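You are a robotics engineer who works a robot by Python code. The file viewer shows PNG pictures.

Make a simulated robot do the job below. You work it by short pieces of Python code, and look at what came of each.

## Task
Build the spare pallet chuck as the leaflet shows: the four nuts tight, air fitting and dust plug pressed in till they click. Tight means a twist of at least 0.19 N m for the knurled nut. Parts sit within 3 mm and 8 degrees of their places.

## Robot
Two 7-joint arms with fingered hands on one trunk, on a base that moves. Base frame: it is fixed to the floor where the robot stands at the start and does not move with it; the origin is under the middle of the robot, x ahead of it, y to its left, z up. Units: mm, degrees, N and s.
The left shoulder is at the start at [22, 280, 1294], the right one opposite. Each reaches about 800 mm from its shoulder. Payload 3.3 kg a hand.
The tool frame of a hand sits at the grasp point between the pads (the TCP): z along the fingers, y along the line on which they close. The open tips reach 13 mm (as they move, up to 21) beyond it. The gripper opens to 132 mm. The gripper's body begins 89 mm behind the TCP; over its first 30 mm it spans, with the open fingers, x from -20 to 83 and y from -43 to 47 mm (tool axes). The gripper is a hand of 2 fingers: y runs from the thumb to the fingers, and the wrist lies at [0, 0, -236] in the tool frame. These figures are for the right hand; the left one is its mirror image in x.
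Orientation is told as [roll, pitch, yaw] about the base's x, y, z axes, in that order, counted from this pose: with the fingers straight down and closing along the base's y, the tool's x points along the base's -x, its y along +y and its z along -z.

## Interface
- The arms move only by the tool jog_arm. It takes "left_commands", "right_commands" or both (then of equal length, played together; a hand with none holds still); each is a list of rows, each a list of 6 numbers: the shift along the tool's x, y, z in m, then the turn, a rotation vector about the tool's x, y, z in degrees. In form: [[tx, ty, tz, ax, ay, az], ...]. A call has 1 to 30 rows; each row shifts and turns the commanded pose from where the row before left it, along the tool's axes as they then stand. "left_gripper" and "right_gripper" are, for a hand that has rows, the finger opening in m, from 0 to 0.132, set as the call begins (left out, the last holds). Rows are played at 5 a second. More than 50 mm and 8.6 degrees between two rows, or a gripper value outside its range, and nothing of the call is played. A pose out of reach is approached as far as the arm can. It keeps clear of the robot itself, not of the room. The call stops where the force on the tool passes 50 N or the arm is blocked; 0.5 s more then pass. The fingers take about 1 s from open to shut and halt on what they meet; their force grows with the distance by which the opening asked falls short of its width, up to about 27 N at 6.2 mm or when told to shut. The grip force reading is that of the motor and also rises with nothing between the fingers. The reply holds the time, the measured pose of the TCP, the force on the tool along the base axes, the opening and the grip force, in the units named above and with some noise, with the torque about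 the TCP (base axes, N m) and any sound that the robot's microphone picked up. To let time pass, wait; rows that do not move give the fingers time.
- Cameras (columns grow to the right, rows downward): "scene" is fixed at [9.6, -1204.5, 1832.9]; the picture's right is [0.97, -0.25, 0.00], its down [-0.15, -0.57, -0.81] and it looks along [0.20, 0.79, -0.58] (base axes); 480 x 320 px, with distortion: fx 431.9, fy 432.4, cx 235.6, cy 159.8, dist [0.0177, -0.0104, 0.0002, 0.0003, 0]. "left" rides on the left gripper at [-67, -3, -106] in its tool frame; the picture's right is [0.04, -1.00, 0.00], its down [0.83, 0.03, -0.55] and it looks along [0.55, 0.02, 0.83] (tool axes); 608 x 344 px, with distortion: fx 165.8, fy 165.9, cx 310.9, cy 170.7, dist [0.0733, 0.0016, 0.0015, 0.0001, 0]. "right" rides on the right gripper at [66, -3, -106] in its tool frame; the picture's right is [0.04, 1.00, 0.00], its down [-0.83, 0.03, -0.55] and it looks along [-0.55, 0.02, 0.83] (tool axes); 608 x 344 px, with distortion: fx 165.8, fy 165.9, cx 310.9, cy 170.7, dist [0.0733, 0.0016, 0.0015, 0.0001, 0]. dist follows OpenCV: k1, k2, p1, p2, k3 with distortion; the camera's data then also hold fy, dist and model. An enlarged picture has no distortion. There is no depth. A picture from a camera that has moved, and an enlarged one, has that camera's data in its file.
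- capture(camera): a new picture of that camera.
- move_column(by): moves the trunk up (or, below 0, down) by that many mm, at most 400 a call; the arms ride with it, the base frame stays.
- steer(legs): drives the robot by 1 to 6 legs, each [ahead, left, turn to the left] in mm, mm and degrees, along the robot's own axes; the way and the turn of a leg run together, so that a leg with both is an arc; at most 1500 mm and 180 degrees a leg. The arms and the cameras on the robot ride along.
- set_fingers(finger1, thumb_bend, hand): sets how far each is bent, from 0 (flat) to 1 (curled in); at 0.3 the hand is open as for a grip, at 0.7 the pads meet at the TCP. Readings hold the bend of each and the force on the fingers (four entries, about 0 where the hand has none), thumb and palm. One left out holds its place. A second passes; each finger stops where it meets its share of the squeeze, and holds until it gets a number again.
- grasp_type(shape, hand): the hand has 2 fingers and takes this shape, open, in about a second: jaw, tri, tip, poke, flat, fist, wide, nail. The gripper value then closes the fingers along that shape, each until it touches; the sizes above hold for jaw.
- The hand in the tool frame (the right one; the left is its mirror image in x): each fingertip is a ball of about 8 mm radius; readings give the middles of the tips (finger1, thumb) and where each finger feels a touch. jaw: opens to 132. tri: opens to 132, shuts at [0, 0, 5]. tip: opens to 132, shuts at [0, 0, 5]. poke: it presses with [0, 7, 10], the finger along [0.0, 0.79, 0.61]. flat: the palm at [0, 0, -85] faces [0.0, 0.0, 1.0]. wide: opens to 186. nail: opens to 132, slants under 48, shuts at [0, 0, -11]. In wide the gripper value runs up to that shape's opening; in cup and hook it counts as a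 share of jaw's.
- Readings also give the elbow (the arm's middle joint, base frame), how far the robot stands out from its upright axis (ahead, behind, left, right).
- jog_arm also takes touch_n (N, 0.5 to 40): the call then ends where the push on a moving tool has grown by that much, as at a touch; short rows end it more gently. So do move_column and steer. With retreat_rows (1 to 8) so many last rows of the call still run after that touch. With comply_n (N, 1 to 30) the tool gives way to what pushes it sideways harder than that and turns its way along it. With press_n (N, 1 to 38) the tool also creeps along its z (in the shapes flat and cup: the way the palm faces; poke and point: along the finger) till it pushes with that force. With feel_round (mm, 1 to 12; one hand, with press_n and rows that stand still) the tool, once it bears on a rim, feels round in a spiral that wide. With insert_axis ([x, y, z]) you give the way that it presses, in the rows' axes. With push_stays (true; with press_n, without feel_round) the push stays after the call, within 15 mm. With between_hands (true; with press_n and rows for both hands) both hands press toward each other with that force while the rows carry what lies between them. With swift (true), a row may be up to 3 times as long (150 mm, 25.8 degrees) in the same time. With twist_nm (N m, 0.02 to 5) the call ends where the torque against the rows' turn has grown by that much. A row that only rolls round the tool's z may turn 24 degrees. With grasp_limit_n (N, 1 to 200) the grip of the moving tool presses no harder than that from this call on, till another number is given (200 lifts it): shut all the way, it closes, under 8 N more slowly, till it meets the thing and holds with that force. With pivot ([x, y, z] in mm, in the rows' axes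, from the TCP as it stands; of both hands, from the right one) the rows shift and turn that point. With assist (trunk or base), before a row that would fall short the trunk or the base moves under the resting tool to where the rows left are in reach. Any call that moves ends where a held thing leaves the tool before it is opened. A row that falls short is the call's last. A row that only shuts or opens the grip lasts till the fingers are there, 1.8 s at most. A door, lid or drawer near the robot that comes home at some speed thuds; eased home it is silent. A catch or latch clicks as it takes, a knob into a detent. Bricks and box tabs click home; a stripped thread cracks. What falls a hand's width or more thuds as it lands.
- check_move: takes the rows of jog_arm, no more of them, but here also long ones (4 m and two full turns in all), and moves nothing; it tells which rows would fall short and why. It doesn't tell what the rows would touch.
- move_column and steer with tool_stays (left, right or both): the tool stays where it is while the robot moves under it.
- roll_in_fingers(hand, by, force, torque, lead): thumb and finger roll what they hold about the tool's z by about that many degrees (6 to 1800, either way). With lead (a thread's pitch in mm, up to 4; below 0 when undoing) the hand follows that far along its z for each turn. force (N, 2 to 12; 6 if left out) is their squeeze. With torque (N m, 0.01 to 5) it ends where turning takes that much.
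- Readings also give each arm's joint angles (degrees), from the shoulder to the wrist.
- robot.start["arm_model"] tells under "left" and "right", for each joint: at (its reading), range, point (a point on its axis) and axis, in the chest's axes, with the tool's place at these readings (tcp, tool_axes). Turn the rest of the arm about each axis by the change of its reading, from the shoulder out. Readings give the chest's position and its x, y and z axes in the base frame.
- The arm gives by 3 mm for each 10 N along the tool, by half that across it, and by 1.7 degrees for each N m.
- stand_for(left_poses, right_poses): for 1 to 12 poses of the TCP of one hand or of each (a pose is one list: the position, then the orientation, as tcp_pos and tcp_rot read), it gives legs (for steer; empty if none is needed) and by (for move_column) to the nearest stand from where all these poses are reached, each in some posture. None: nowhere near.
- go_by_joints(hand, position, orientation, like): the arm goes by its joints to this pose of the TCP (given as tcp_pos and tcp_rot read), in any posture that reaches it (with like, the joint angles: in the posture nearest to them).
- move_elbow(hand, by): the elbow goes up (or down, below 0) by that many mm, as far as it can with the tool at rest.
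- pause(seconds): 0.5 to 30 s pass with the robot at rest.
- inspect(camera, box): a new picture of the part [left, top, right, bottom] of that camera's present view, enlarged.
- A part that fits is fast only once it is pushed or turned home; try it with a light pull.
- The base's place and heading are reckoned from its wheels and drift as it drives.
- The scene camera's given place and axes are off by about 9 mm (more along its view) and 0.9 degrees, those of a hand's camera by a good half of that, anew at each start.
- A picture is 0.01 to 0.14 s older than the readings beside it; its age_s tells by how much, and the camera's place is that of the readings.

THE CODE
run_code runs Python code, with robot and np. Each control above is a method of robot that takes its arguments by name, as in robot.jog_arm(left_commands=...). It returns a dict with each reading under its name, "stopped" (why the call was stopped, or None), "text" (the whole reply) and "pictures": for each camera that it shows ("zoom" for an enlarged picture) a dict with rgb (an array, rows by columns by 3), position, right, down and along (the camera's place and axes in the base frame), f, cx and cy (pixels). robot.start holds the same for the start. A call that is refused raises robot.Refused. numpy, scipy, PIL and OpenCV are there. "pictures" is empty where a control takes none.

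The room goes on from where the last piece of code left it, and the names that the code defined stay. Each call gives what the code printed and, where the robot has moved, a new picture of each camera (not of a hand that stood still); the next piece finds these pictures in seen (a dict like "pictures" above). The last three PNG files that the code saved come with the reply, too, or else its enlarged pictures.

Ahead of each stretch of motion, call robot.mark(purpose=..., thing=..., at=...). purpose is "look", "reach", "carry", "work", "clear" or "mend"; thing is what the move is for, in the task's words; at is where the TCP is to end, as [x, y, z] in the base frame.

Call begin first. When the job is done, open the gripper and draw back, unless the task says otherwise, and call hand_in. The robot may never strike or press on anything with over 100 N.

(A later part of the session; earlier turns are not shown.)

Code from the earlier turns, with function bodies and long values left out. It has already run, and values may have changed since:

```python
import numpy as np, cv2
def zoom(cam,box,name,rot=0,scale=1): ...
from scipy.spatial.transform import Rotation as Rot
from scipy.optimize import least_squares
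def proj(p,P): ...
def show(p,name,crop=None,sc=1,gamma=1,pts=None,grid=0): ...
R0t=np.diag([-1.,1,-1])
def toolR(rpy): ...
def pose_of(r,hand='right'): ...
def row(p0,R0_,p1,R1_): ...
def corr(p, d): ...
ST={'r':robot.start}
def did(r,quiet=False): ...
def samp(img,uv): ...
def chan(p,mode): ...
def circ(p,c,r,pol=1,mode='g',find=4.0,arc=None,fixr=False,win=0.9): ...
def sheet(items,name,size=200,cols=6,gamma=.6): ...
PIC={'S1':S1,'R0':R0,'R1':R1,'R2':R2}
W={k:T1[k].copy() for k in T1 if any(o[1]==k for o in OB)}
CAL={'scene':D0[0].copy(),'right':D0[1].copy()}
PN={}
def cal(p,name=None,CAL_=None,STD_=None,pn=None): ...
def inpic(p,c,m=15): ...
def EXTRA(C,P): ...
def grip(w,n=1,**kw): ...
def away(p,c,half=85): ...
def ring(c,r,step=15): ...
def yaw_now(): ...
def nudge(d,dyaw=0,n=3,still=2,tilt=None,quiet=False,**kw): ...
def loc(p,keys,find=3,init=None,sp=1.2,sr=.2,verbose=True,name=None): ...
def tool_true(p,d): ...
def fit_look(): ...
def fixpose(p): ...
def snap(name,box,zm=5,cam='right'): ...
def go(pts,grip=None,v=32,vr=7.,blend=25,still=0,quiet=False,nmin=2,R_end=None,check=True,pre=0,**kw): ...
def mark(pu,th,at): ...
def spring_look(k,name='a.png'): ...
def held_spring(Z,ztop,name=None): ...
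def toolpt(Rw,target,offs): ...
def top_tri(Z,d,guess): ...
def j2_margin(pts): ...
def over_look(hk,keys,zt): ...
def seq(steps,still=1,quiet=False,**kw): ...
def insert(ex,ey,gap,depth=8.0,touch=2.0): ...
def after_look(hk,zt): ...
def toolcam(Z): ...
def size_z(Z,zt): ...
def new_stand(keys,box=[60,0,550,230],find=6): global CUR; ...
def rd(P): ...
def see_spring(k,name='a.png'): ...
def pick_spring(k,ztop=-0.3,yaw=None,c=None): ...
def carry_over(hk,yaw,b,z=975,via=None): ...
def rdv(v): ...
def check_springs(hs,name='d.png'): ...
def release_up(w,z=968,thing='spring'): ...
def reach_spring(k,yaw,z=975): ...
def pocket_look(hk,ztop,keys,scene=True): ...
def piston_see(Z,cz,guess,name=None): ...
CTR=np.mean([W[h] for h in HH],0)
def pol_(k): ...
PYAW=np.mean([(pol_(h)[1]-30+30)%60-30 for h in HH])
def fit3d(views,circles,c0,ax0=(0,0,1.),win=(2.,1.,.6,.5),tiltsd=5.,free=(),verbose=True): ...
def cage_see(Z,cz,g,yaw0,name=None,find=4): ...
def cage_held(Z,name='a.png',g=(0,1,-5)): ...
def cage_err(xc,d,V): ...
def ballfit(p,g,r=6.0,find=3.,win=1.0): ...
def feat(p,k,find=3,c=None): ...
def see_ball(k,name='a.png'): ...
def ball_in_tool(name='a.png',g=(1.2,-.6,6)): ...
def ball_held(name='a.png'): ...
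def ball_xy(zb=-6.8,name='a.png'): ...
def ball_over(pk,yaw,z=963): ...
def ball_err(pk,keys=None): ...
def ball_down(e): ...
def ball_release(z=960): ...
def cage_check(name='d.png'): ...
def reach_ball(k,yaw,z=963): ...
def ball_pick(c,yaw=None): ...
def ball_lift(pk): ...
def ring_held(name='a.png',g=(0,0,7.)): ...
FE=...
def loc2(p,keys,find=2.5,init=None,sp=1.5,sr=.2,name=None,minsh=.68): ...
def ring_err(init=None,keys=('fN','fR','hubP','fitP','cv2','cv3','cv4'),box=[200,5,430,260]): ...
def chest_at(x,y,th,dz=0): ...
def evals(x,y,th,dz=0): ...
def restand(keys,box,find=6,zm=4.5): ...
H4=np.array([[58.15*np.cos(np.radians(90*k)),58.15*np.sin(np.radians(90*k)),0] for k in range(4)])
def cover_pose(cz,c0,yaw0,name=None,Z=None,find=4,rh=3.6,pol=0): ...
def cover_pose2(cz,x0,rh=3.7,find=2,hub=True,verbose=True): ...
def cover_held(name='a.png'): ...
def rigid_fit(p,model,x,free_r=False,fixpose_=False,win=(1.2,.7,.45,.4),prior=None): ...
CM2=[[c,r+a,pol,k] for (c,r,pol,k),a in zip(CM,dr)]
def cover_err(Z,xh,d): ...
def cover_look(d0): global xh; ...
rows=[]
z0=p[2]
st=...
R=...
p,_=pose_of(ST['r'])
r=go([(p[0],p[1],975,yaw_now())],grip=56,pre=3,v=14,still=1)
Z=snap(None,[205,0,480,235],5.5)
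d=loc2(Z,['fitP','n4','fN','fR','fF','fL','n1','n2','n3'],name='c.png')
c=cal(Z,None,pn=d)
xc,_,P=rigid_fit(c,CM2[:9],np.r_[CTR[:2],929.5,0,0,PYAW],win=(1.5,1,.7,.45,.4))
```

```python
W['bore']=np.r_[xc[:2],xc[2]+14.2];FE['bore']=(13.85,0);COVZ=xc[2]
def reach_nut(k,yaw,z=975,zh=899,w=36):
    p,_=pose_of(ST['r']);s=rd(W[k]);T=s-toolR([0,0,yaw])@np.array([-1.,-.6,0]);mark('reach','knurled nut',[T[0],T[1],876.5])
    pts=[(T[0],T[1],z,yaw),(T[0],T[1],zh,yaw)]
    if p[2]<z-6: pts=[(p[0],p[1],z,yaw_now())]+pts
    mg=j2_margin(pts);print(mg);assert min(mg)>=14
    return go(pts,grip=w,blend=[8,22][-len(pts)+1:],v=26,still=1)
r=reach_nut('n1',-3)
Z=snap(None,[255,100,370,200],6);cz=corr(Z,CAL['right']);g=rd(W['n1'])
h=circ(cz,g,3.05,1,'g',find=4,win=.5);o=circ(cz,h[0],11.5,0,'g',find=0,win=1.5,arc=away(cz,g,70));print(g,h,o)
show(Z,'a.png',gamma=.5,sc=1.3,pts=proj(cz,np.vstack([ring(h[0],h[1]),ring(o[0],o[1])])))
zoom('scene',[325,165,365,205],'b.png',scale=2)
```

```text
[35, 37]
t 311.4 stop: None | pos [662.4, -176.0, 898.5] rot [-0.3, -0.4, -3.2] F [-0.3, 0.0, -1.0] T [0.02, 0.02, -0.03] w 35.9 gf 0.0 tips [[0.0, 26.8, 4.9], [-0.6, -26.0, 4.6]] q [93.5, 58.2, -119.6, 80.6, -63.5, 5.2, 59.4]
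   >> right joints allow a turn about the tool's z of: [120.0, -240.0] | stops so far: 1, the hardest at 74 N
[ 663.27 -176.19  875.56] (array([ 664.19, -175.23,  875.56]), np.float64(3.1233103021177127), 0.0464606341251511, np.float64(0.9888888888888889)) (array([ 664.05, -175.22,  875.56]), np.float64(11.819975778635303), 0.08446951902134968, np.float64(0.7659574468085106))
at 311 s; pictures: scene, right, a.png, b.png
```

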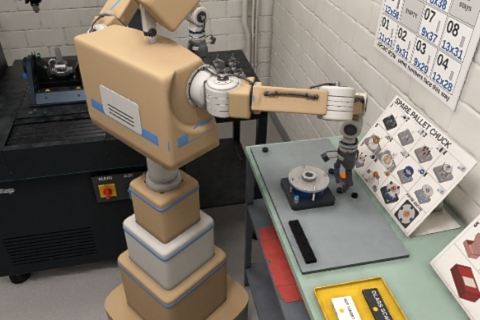

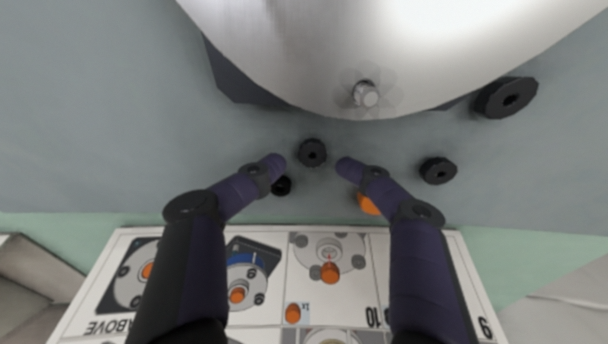

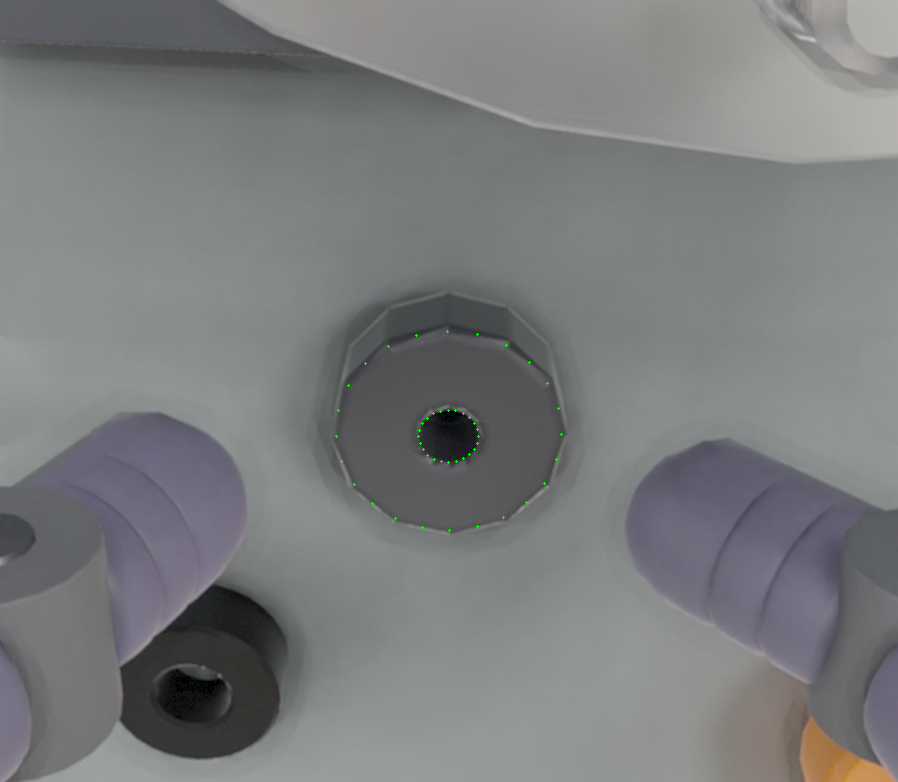

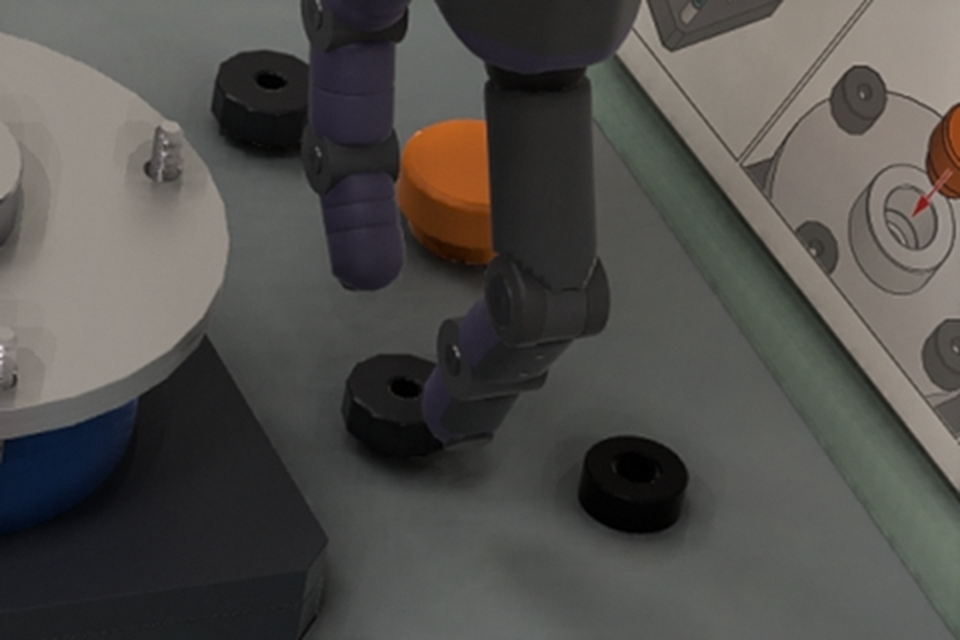

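```python
def turn_rows(steps,start=None):
    p,R=start or pose_of(ST['r']);rows=[]
    for dv,rv in steps:
        R1=Rot.from_rotvec(np.radians(np.array(rv,float))).as_matrix()@R;rows.append([float(a) for a in row(p,R,p+np.array(dv,float),R1)]);p=p+np.array(dv,float);R=R1
    return rows
def level_rv():
    _,R=pose_of(ST['r']);z=-R[:,2];return np.degrees(np.cross(z,[0,0,1.]))
def nut_down(c,dy,zt=None):
    t,R=pose_of(ST['r']);R1=toolR([0,0,yaw_now()+dy]);T=c-R1@np.array([-1.0,-.6,0]);dv=T-t;dv[2]=(zt or c[2]+.9)-t[2];print(dv)
    w=np.array([2,3,3,2.5,1.5,.7]);w/=w.sum();wl=np.array([.25,.35,.3,.1,0,0]);rv=level_rv()+[0,0,dy]
    r=did(robot.jog_arm(right_commands=turn_rows([((dv[0]*a,dv[1]*a,dv[2]*b_),rv*a) for a,b_ in zip(wl,w)]),touch_n=3));print(r['right_finger forces'],r.get('right_touch'));return r
def nut_tool(name='a.png',zt=-.5,g=(1,-.6)):
    """nut's top in the tool-aligned frame: 12-gon outline and hole"""
    Z=snap(None,[262,125,363,205],6);cz=toolcam(Z);im=chan(cz,'lin')
    h=circ(cz,np.r_[g,zt],3.1,1,'g',find=3.5,win=.5);c=h[0]
    def poly(x,ex=0):
        a=np.radians(x[3]+30*np.arange(13));V=np.c_[np.cos(a),np.sin(a),0*a]*(NR+ex)
        P=np.concatenate([V[i]+(V[i+1]-V[i])*np.linspace(.12,.88,6)[:,None] for i in range(12)])
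        return Rot.from_rotvec(np.radians([x[4],x[5],0])).apply(P)+x[:3]
    best=max(((np.mean(np.sqrt(np.abs(samp(im,proj(cz,poly(np.r_[c,a,0,0],.2+e)))-samp(im,proj(cz,poly(np.r_[c,a,0,0],-.2+e)))))),a,e) for a in np.arange(0,30,1.5) for e in np.arange(-.6,.61,.1)))
    print('hole',c,round(h[1],2),round(h[3],2),'poly',np.round(best,2))
    show(Z,name,gamma=.5,sc=1.5,pts=proj(cz,np.vstack([ring(c,h[1]),poly(np.r_[c,best[1],0,0],best[2])])));return c,best[1],best[2]
NR=12.1
r=nut_down(h[0],15)
nt=nut_tool()
```

```text
[  0.69   1.16 -22.04]
t 312.9 stop: None | pos [663.0, -174.9, 876.9] rot [0.3, 0.2, 11.6] F [0.0, -0.4, -0.7] T [-0.02, 0.01, -0.01] w 35.9 gf 0.1 tips [[0.0, 26.8, 4.9], [-0.6, -26.0, 4.6]] q [90.7, 56.2, -121.8, 76.9, -59.1, 7.3, 43.9]
   >> right joints allow a turn about the tool's z of: [140.0, -220.0] | stops so far: 1, the hardest at 74 N
[0.1, 0.0, 0.1, 0.0, 0.0, 0.0] None
hole [-0.21 -0.28 -0.5 ] 3.1 1.0 poly [ 4.04 21.   -0.1 ]
at 313 s; pictures: scene, right, a.png
```

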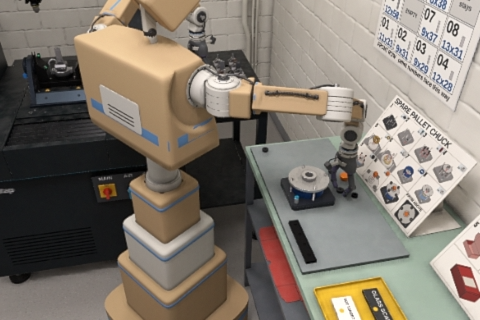

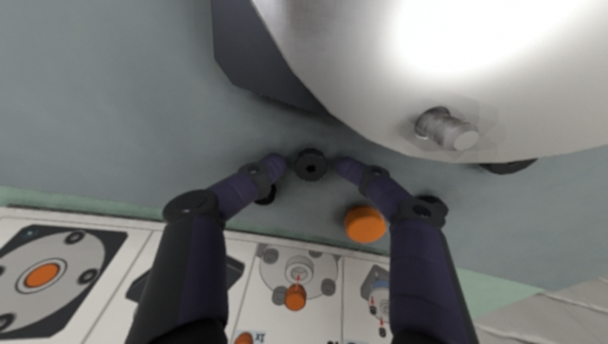

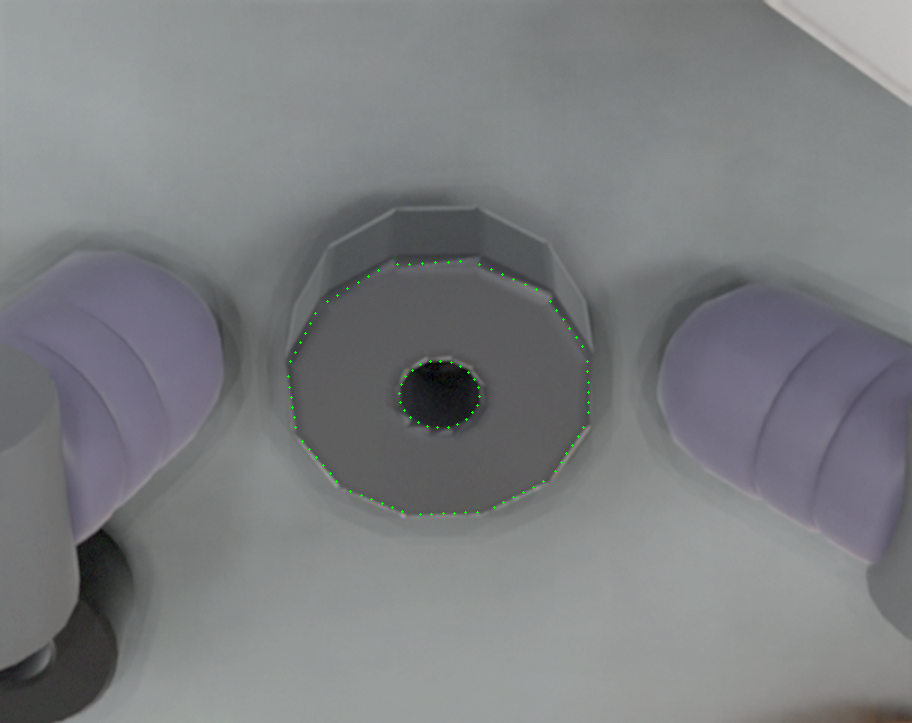

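```python
r=did(robot.jog_arm(right_commands=[[.0009,0.0002,.0004,0,0,0]]))
r=grip(0,1,grasp_limit_n=8);print(r['right_finger forces'],r.get('right_touch'))
nt=nut_tool('b.png',zt=-.5)
assert 17<r['right_gripper_width']<26
mark('carry','knurled nut',rd(W['fF'])+[0,0,14])
r=seq([(0,0,4),(0,0,8),(0,0,8),(0,0,5)],still=0);print(r['right_finger forces'],r.get('right_touch'))
nt=nut_tool(zt=-.5)
```

```text
t 313.5 stop: None | pos [661.7, -174.0, 876.6] rot [0.3, 0.2, 11.6] F [-0.1, 0.3, 0.6] T [-0.04, 0.01, -0.02] w 35.9 gf 0.0 tips [[0.0, 26.8, 4.9], [-0.6, -26.0, 4.6]] q [90.6, 56.4, -121.7, 77.2, -59.0, 7.0, 44.0]
   >> right joints allow a turn about the tool's z of: [140.0, -220.0] | stops so far: 1, the hardest at 74 N
t 314.6 stop: None | pos [661.7, -174.0, 876.6] rot [0.3, 0.2, 11.6] F [0.4, 0.3, -0.8] T [-0.02, -0.02, 0.01] w 20.4 gf 7.7 tips [[0.2, 17.7, 5.0], [-0.1, -18.4, 4.2]] q [90.6, 56.4, -121.7, 77.2, -59.0, 7.0, 44.1]
   >> right joints allow a turn about the tool's z of: [140.0, -220.0] | stops so far: 1, the hardest at 74 N
[5.5, 0.0, 0.1, 0.0, 5.5, 0.0] [[-1.1, 12.2, 5.3], [0.8, -11.9, 4.0]]
hole [ 1.14  0.11 -0.5 ] 3.12 0.99 poly [ 3.87 18.   -0.1 ]
t 315.9 stop: None | pos [661.0, -174.7, 901.8] rot [0.3, 0.2, 11.6] F [0.0, -0.5, -0.6] T [0.01, 0.01, 0.03] w 19.9 gf 8.0 tips [[0.2, 17.7, 5.0], [0.4, -16.4, 4.1]] q [96.5, 57.6, -124.0, 80.6, -61.7, 8.0, 45.4]
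   >> right joints allow a turn about the tool's z of: [130.0, -220.0] | stops so far: 1, the hardest at 74 N
[6.8, 0.0, 0.1, 0.1, 7.0, 0.1] [[-1.2, 11.8, 5.8], [1.1, -11.3, 3.6]]
hole [ 1.2   0.35 -0.5 ] 3.15 0.98 poly [ 4.33 16.5  -0.  ]
at 316 s; pictures: scene, right, b.png, a.png
```

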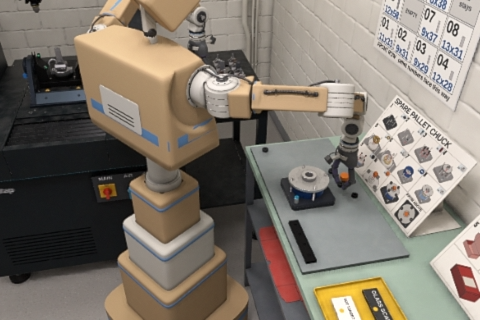

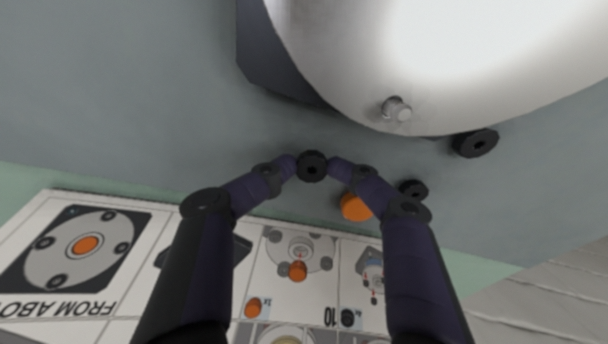

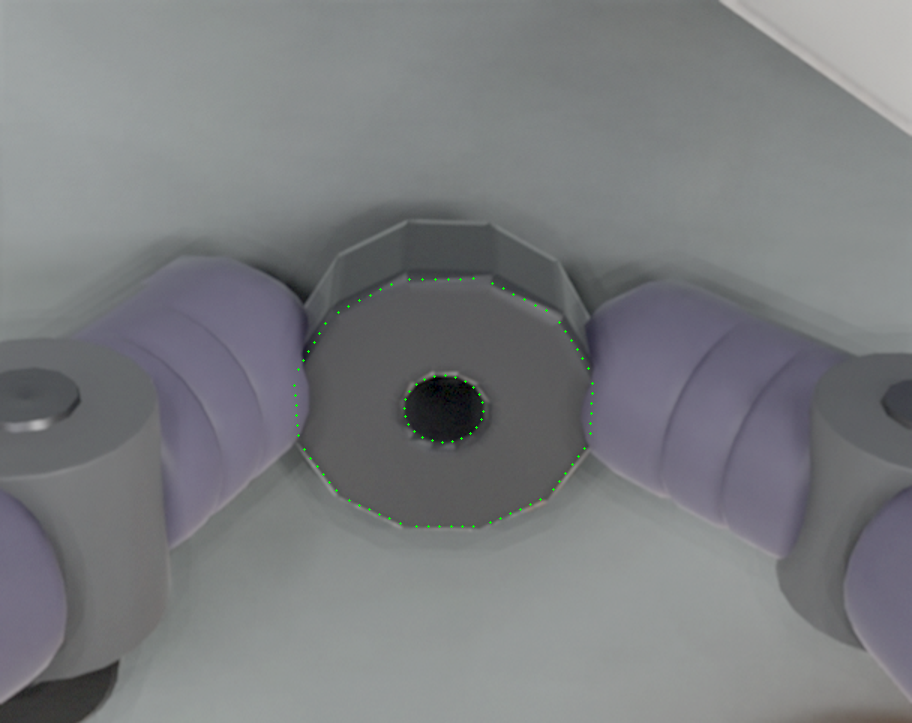

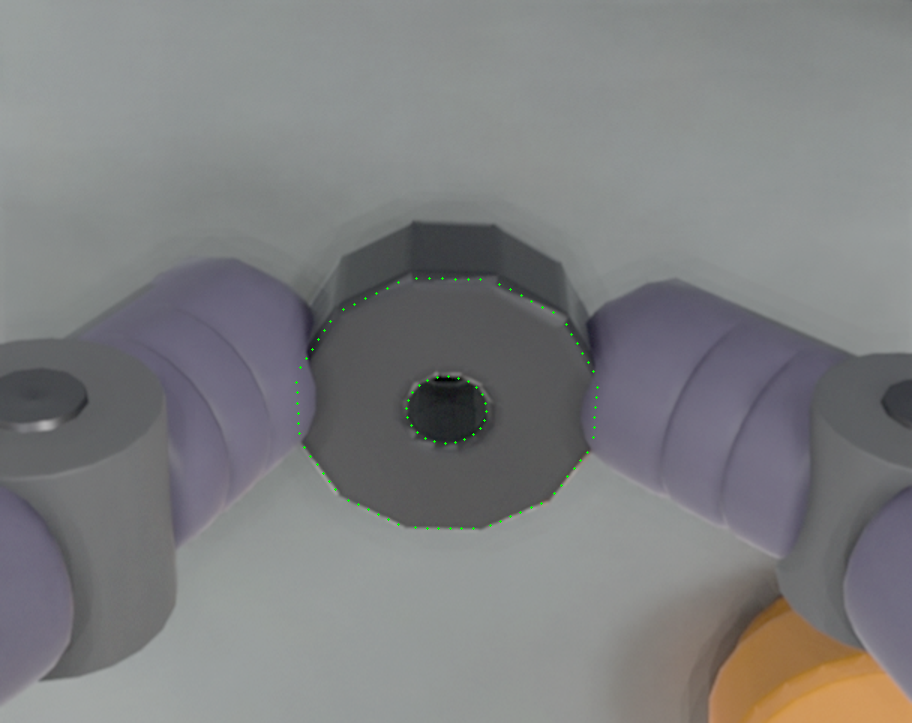

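```python
NT=np.array([1.5,.38,-1.0]);NH=14.
KEYS=['fF','fL','fN','fR','fitP','n2','n3','n4','bore']
for k in ('fF','fL','fN','fR'): FE[k]=(2.03,0)
def nut_over(k,yaw,z=980,zr=962):
    p,R=pose_of(ST['r']);y0=yaw_now();T=rd(W[k])-toolR([0,0,yaw])@(R0t@np.r_[NT[:2],0])
    pts=[(p[0],p[1],zr+8,y0+(yaw-y0)*.2),(T[0],T[1],z,yaw)];mg=j2_margin(pts);print(mg);assert min(mg)>=14
    r=go(pts,blend=14,v=24,vr=7.5,still=1);print(r['right_finger forces']);return r
def nut_err(k,keys=None,box=[130,0,490,230],init=None):
    V=snap(None,box,4.6);d=loc2(V,keys or KEYS,name='c.png',init=init);t,R=tool_true(V,d);Rr=R@R0t
    b_=t+Rr@(NT-[0,0,NH]);e=b_-W[k];print('nut bottom - stud tip',e,'tool tilt',np.degrees(Rr[:2,2]),'true-read',t-V['tcp'][0])
    c=cal(V,None,pn=d);show(V,'a.png',gamma=.6,sc=.7,pts=proj(c,np.vstack([ring(b_,3.05),ring(W[k],2.)])));return e,np.degrees(Rr[:2,2]),V,d
r=nut_over('fF',107)
nt=nut_tool('b.png',zt=-1.0)
e,tl,V,d=nut_err('fF')
```

```text
[35, 31]
t 319.4 stop: None | pos [609.0, -159.1, 979.0] rot [-0.1, 0.1, 106.8] F [0.8, 0.3, -0.7] T [0.03, -0.01, 0.0] w 19.9 gf 7.5 tips [[0.2, 17.7, 5.0], [0.4, -16.4, 4.1]] q [118.3, 62.0, -132.1, 104.9, -70.3, 7.6, -34.4]
   >> right joints allow a turn about the tool's z of: [210.0, -140.0] | stops so far: 1, the hardest at 74 N
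[6.8, 0.1, 0.0, 0.1, 6.9, 0.0]
hole [ 1.53  0.36 -1.  ] 3.2 0.91 poly [ 4.95 15.    0.1 ]
loc [-0.2  -1.23 -0.11 -0.08  0.02 -0.03] {'n2': [-0.0, 0.01]}
nut bottom - stud tip [ 1.48 -0.44 20.92] tool tilt [-0.15  0.14] true-read [ 1.1   0.62 -0.67]
at 319 s; pictures: scene, right, b.png, c.png, a.png
```

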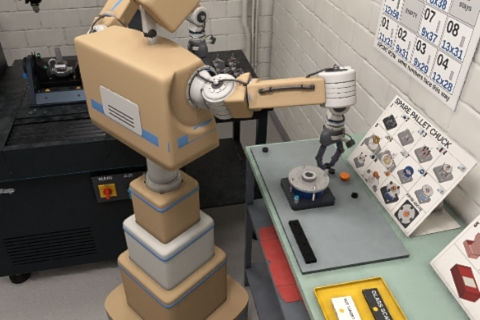

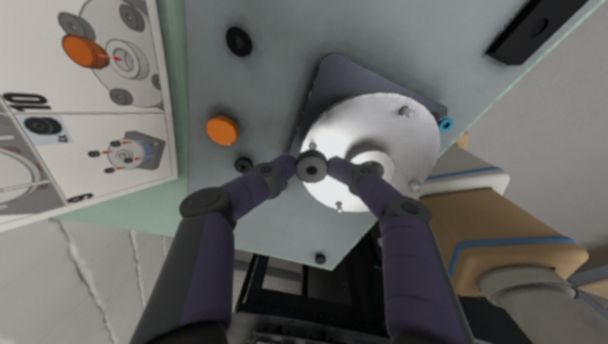

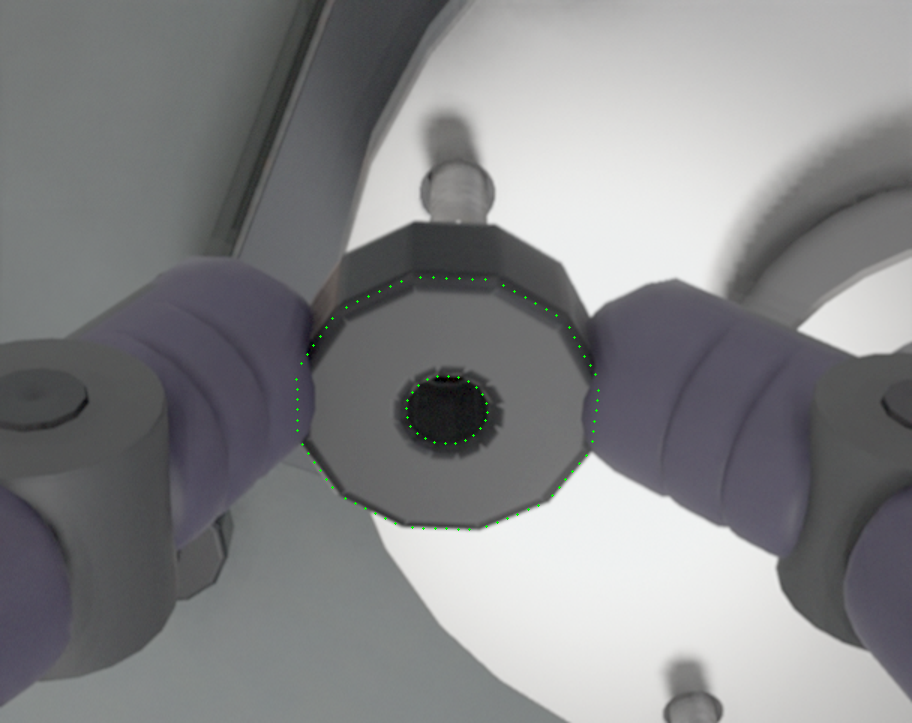

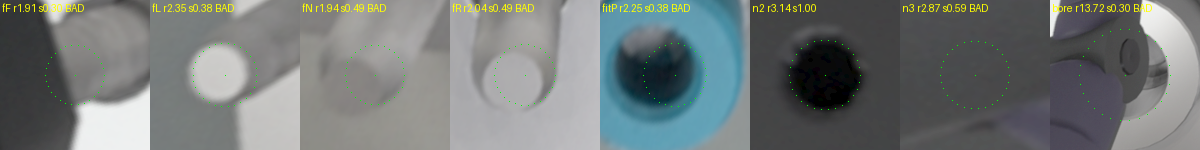

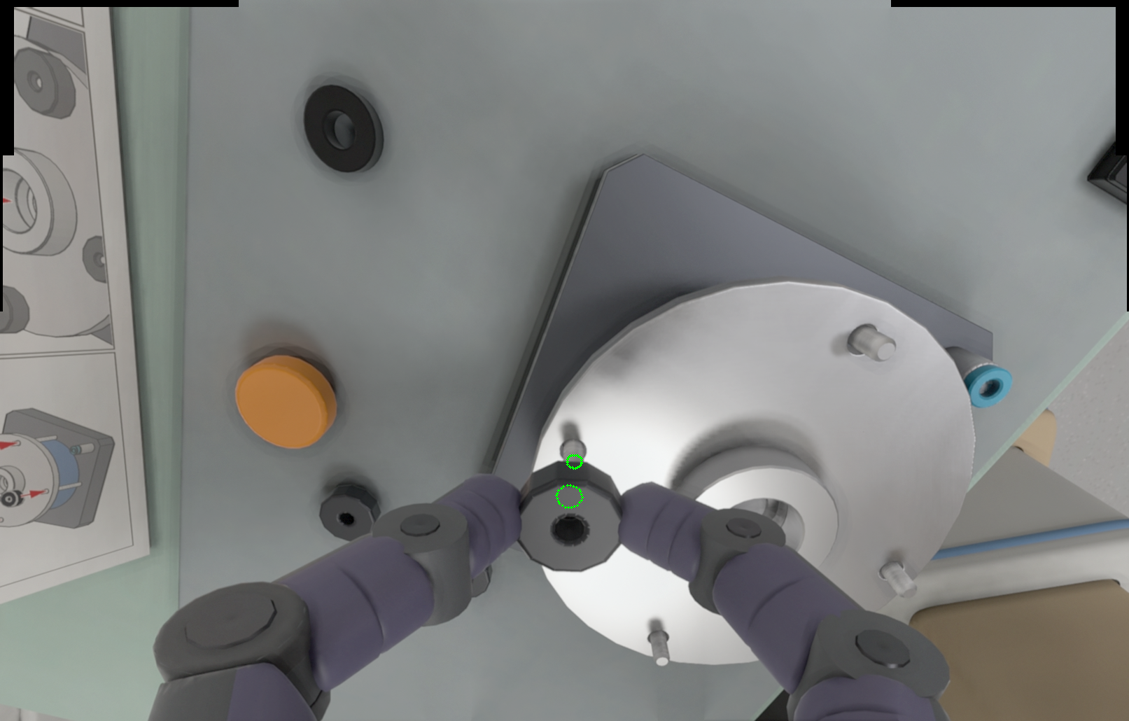

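```python
def edges(p,circles,w,im):
    D=[]
    for ci,(c,r,pol,kind,sd) in enumerate(circles):
        th=np.radians(np.arange(0,360,9 if r<5 else 3.));U=np.c_[np.cos(th),np.sin(th),0*th];P=np.array(c)+U*r
        vd=P-p['position']
        if (vd@p['along']).min()<20: continue
        uv=proj(p,P);T=np.roll(uv,-1,0)-np.roll(uv,1,0);N=np.c_[T[:,1],-T[:,0]];N/=np.linalg.norm(N,axis=1)[:,None]
        N*=np.sign(((proj(p,P+U*.1)-uv)*N).sum(1))[:,None];s=(vd[:,:2]*U[:,:2]).sum(1)/np.linalg.norm(vd,axis=1)
        m={'all':s>-9,'far':s>.06,'near':s<-.06}[kind];h_,w_=p['rgb'].shape[:2];m&=(uv[:,0]>16)&(uv[:,0]<w_-16)&(uv[:,1]>16)&(uv[:,1]<h_-16)
        if not m.any(): continue
        mmpp=np.linalg.norm(vd,axis=1).mean()/p['f'];ww=max(w/mmpp,2.);ds=np.linspace(-ww,ww,41)
        Q=(uv[:,None]+N[:,None]*ds[None,:,None]).reshape(-1,2);Nn=np.repeat(N,41,0)
        g=(samp(im,Q+Nn*1.1)-samp(im,Q-Nn*1.1)).reshape(-1,41);g=g*pol if pol else np.abs(g)
        k=g.argmax(1);gm=g.max(1);Wt=np.clip(g-.6*gm[:,None],0,None);Wt[np.abs(ds[None]-ds[k][:,None])>2]=0;dd=(Wt*ds).sum(1)/(Wt.sum(1)+1e-9)
        m&=(k>0)&(k<40)&(gm>3)
        if m.any(): D.append((ci,P[m],(uv+N*dd[:,None])[m],N[m],max(.4,sd/mmpp)))
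    return D
def reg(V,circles,init=None,win=(2.5,1.5,.8,.5,.4),sp=1.5,sr=.15,name='a.png',sc=.7,extra=None):
    d=np.zeros(6) if init is None else np.array(init,float);im=chan(V,'g')
    for w in win:
        D=edges(cal(V,None,pn=d),[c for c in circles if c[1]>2.5*w or w<1],w,im)
        P=np.vstack([a[1] for a in D]);E=np.vstack([a[2] for a in D]);N=np.vstack([a[3] for a in D]);sg=np.concatenate([[a[4]]*len(a[1]) for a in D])
        def res(x):
            e=((proj(cal(V,None,pn=x),P)-E)*N).sum(1)/sg;return np.r_[.4*np.sign(e)*np.sqrt(2.25*np.log1p(e**2/2.25)),x/np.array([sp]*3+[sr]*3)]
        d=least_squares(res,d).x
    c=cal(V,None,pn=d)
    print('reg',d,[(ci,int((np.abs(((proj(c,P)-E)*N).sum(1))/sg<2).sum()),len(P)) for ci,P,E,N,sg in D])
    if name: show(V,name,gamma=.7,sc=sc,pts=proj(c,np.vstack([a[1][::2] for a in D]+([extra] if extra is not None else []))))
    return d
G=cover_pose.G
def scene_circles(skip=()):
    C=[(G(xc,np.array([m[0]],float))[0],m[1],m[2],m[3],.25 if m[1]>60 else .1) for m in CM2[:5]]
    for i,k in enumerate('FLNR'):
        if k in skip: continue
        C.append((G(xc,H4)[i],3.8,1,'near',.1));C.append((W['f'+k],2.03,0,'all',.1))
    C.append((np.array([487.05,-210.5,907.62]),6.75,0,'far',.15))
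    for k in ONMAT: C.append((W[k],3.08,1,'all',.1))
    return C
ONMAT=['n2','n3','n4']
def nut_err(k,box=[190,20,490,230],init=None,skip=()):
    V=snap(None,box,5);d=reg(V,scene_circles(skip),init);t,R=tool_true(V,d);Rr=R@R0t
    b_=t+Rr@(NT-[0,0,NH]);e=b_-W[k];print('nut bottom - stud tip',e,'tool tilt',np.degrees(Rr[:2,2]),'true-read',t-V['tcp'][0]);return e,np.degrees(Rr[:2,2]),V,d
e,tl,V,d=nut_err('fF')
```

```text
reg [ 0.55 -2.24 -1.76 -0.01  0.03  0.39] [(0, 47, 47), (1, 22, 22), (2, 22, 26), (3, 25, 30), (4, 18, 19), (5, 16, 16), (6, 4, 6), (7, 16, 18), (8, 11, 37), (9, 4, 15), (10, 21, 33), (11, 13, 15), (12, 20, 31), (13, 3, 3), (14, 38, 40), (15, 7, 7)]
nut bottom - stud tip [ 1.4  -2.2  21.82] tool tilt [-0.36 -0.  ] true-read [ 0.98 -1.17  0.22]
at 319 s; pictures: a.png
```

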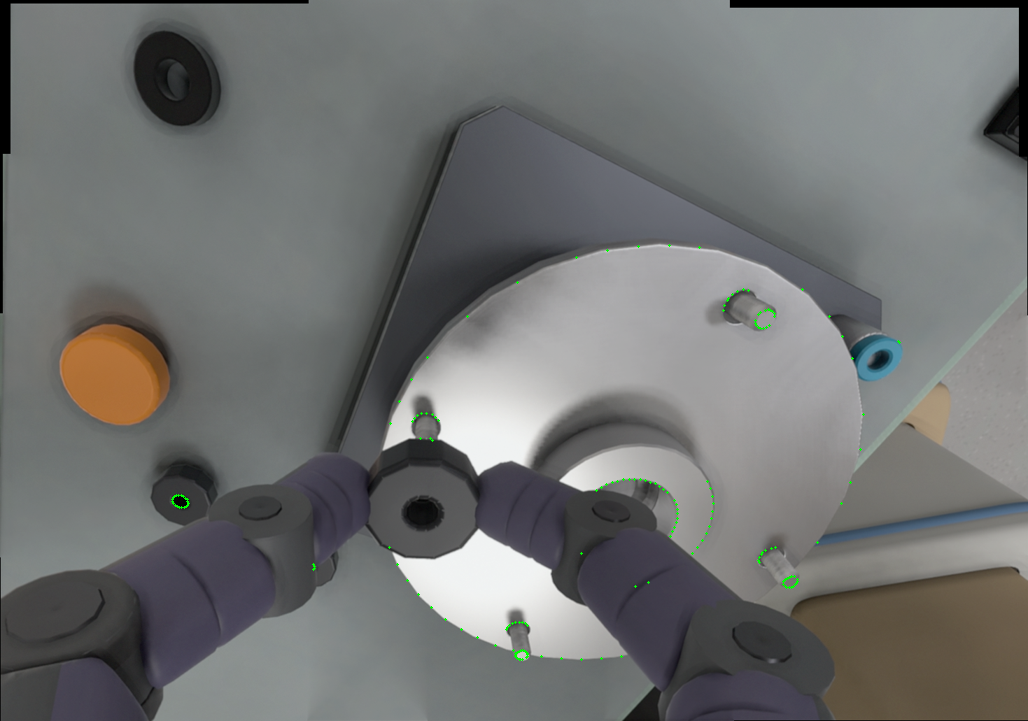

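```python
PIC['R10']=V;PN['R10']=d
def lower_to(e,gap,tl=(0,0)):
    dv=rdv([-e[0],-e[1],gap-e[2]]);w=np.array([1.5,3,3,2,1.]);w/=w.sum();wl=np.array([.3,.4,.3,0,0]);rv=np.array([tl[1],-tl[0],0])
    dv[:2]-=np.cross(np.radians(rv),[0,0,-15.])[:2]
    return did(robot.jog_arm(right_commands=turn_rows([((dv[0]*a,dv[1]*a,dv[2]*b_),rv*a) for a,b_ in zip(wl,w)])+[[0]*6]))
r=lower_to(e,3.0,tl)
e,tl,V,d=nut_err('fF',init=d,skip=())
c=cal(V,None,pn=d);sheet([(c,np.array(q[0]),q[1],str(i)) for i,q in enumerate(scene_circles()) if 5<=i<15 and inpic(c,q[0])],'c.png',150,12)
zoom('scene',[305,150,345,190],'b.png',scale=1.6)
```

```text
t 320.7 stop: None | pos [606.3, -158.3, 961.8] rot [-0.1, 0.1, 106.8] F [-0.7, -0.6, 0.2] T [-0.02, 0.03, 0.01] w 19.9 gf 7.8 tips [[0.2, 17.7, 5.0], [0.4, -16.4, 4.1]] q [112.5, 62.2, -129.2, 104.0, -68.7, 4.9, -34.7]
   >> right joints allow a turn about the tool's z of: [210.0, -140.0] | stops so far: 1, the hardest at 74 N
reg [-0.57 -2.62 -0.39 -0.04  0.05  0.34] [(0, 45, 45), (1, 18, 18), (2, 30, 35), (3, 17, 27), (4, 14, 14), (5, 2, 5), (6, 6, 11), (7, 17, 18), (8, 11, 33), (9, 3, 14), (10, 28, 36), (11, 11, 14), (12, 18, 32), (13, 5, 6), (14, 40, 40)]
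nut bottom - stud tip [-0.34 -0.67  3.23] tool tilt [-0.36  0.03] true-read [ 1.95 -0.43 -1.16]
at 321 s; pictures: scene, right, a.png, c.png, b.png
```

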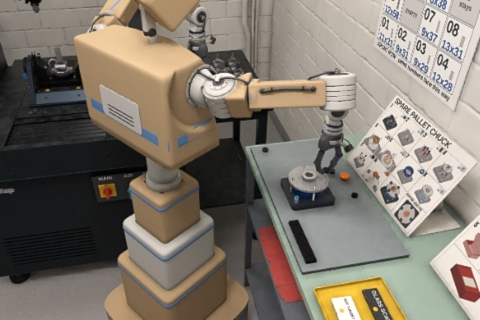

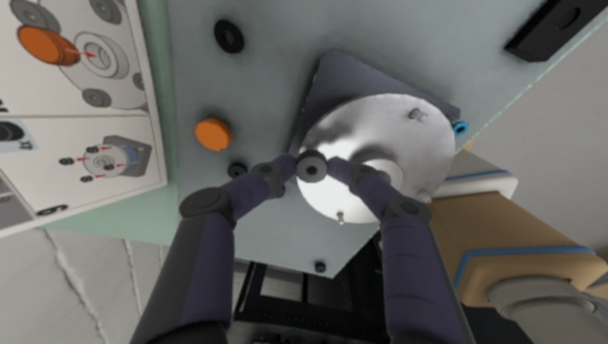

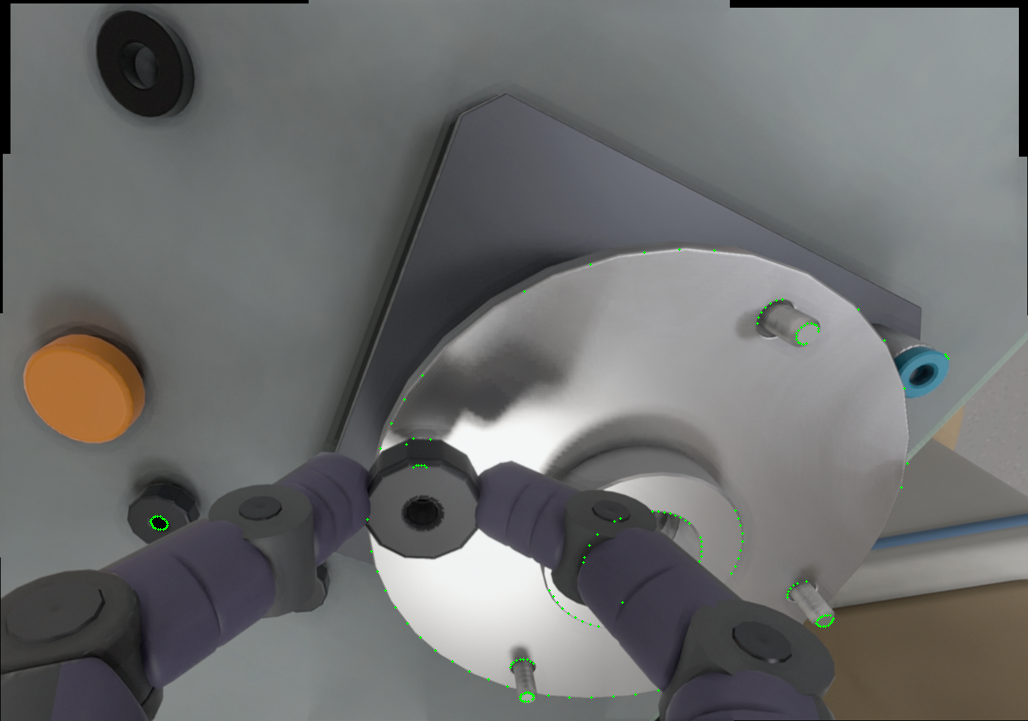

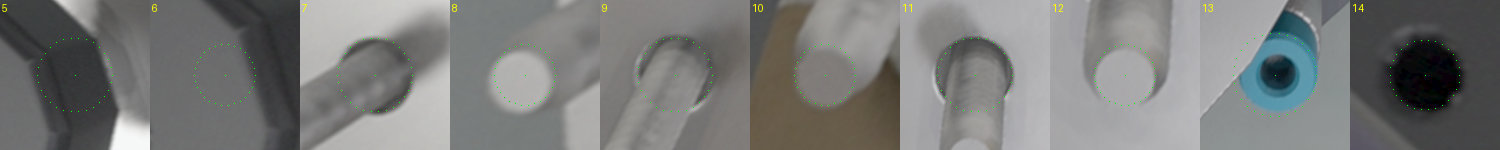

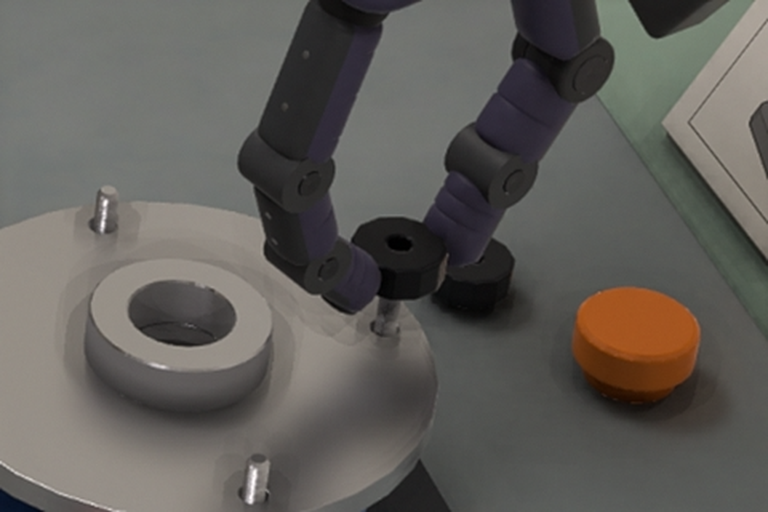

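```python
z0=ST['r']['right_tcp_pos'][2];dv=rdv([-e[0],-e[1],0])
r=seq([(dv[0]/2,dv[1]/2,-.7)]*2+[(0,0,-.8)]*7,still=2,touch_n=2.5);print(z0-r['right_tcp_pos'][2],r['right_finger forces'],r.get('right_touch'),r.get('right_mean force'))
nt=nut_tool('b.png',zt=-1.0)
e,tl,V,d=nut_err('fF',init=d,skip=('F',))
```

```text
t 323.1 stop: None | pos [607.9, -157.4, 954.2] rot [-0.1, 0.1, 106.8] F [-0.3, -0.3, -0.9] T [-0.02, -0.01, 0.0] w 20.1 gf 8.1 tips [[0.2, 17.7, 5.0], [0.4, -16.4, 4.1]] q [111.1, 61.8, -129.3, 103.3, -67.5, 4.4, -34.8]
   >> right joints allow a turn about the tool's z of: [210.0, -140.0] | stops so far: 1, the hardest at 74 N
7.599999999999909 [7.1, 0.0, 0.0, 0.0, 7.1, 0.0] [[-1.5, 12.0, 5.2], [1.4, -10.9, 4.0]] [0.1, 0.02, -0.63]
hole [ 1.56  0.5  -1.  ] 3.19 0.8 poly [ 5.72 15.    0.1 ]
reg [ 0.43 -1.72 -0.37 -0.09  0.09  0.37] [(0, 39, 39), (1, 22, 22), (2, 37, 37), (3, 15, 20), (4, 6, 7), (5, 15, 16), (7, 3, 13), (8, 27, 36), (9, 13, 15), (10, 13, 23), (11, 8, 9), (12, 40, 40)]
nut bottom - stud tip [ 0.18  0.56 -3.94] tool tilt [-0.42  0.06] true-read [ 0.84 -0.09 -0.74]
at 323 s; pictures: scene, right, b.png, a.png
```

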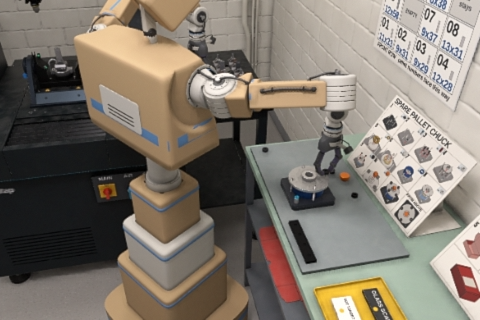

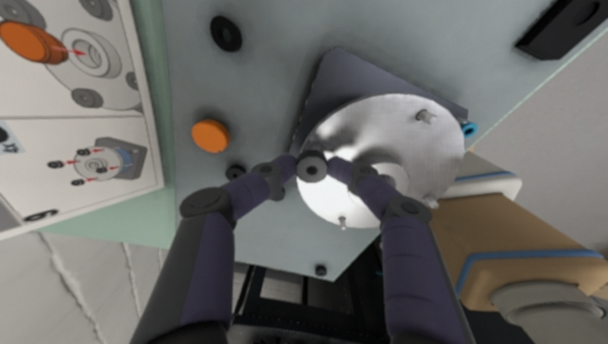

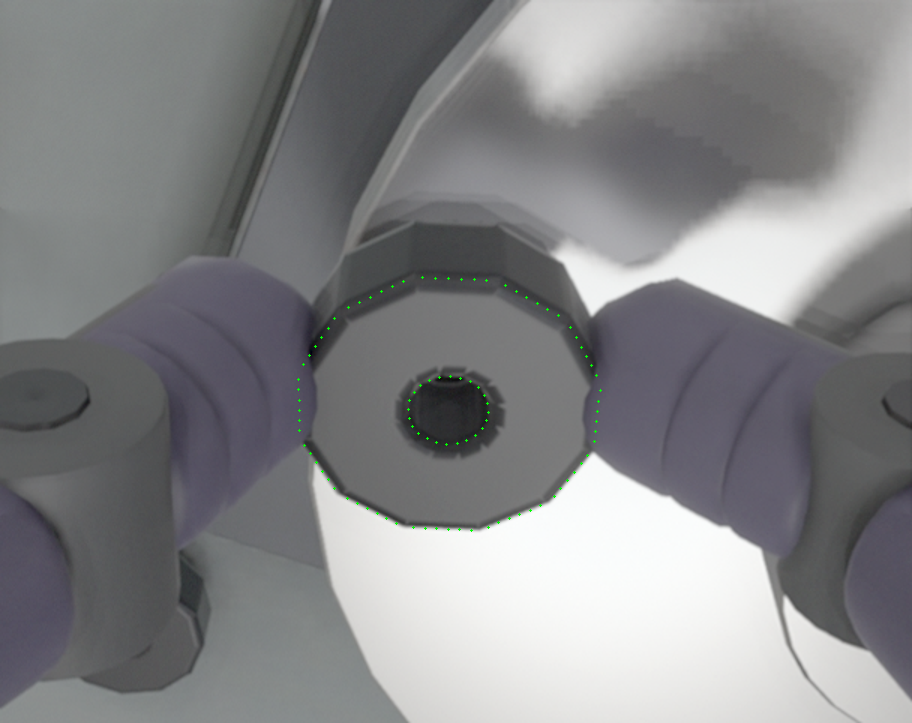

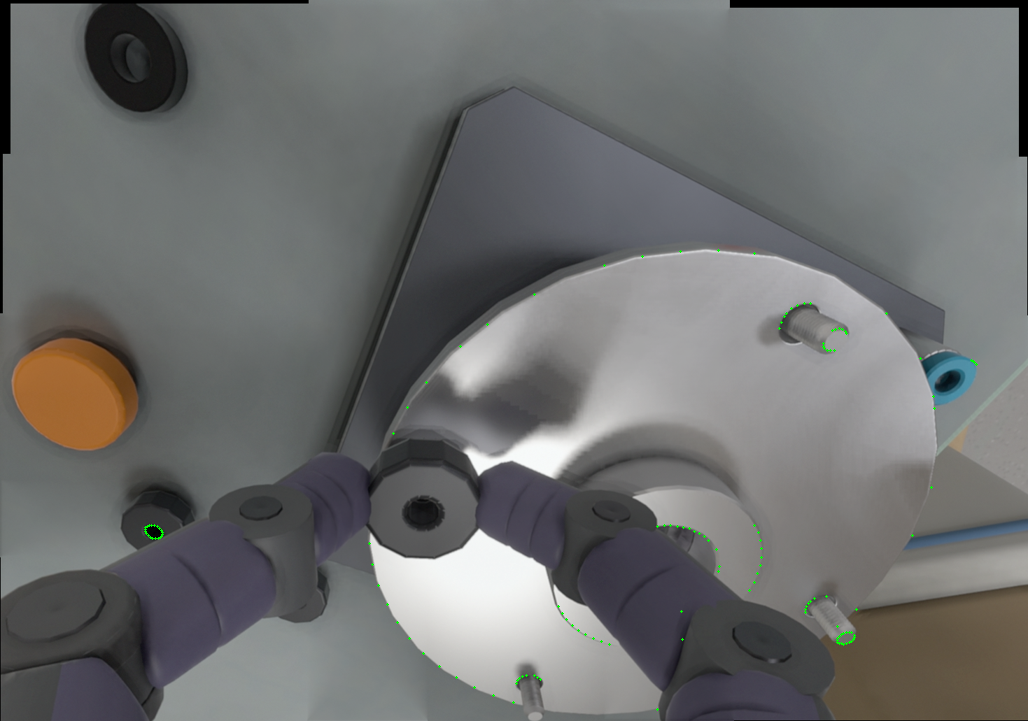

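```python
z0=ST['r']['right_tcp_pos'][2]
r=seq([(0,0,-.7)]*8,still=2,touch_n=2.5);print(z0-r['right_tcp_pos'][2],r['right_finger forces'],r.get('right_touch'),r.get('right_mean force'))
nt=nut_tool('b.png',zt=-1.0)
e,tl,V,d=nut_err('fF',init=d,skip=('F',))
zoom('scene',[305,150,345,190],'c.png',scale=1.6)
```

```text
t 325.3 stop: stopped in row 9 (right hand): the force on the tool changed by as much as was asked; the commanded pose now lies on the row's line, as far along as the tool got | pos [606.5, -158.1, 950.8] rot [-0.1, 0.1, 106.7] F [1.1, -1.1, 0.4] T [0.0, 0.02, -0.01] w 19.6 gf 8.5 tips [[0.2, 17.7, 5.0], [0.4, -16.4, 4.1]] q [108.0, 62.5, -125.6, 102.9, -68.9, 3.2, -35.3]
   >> right joints allow a turn about the tool's z of: [210.0, -140.0] | stops so far: 1, the hardest at 74 N | stopped in row 9 (right hand): the force on the tool changed by as much as was asked; the commanded pose now lies on the row's line, as far along as the tool got
3.400000000000091 [6.8, 0.1, 0.1, 0.0, 7.2, 0.1] [[-0.7, 12.1, 6.0], [1.7, -11.3, 4.3]] None
hole [ 2.6   0.84 -1.  ] 3.12 0.48 poly [ 3.29  1.5  -0.6 ]
reg [-0.7  -1.71  0.06 -0.11  0.08  0.44] [(0, 35, 35), (1, 21, 21), (2, 37, 38), (3, 11, 17), (4, 4, 7), (5, 16, 16), (7, 3, 13), (8, 31, 36), (9, 13, 16), (10, 12, 23), (11, 6, 8), (12, 29, 30), (13, 8, 14)]
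nut bottom - stud tip [-0.23  0.43 -7.72] tool tilt [-0.45  0.07] true-read [ 1.83  0.48 -1.11]
at 325 s; pictures: scene, right, b.png, a.png, c.png
```

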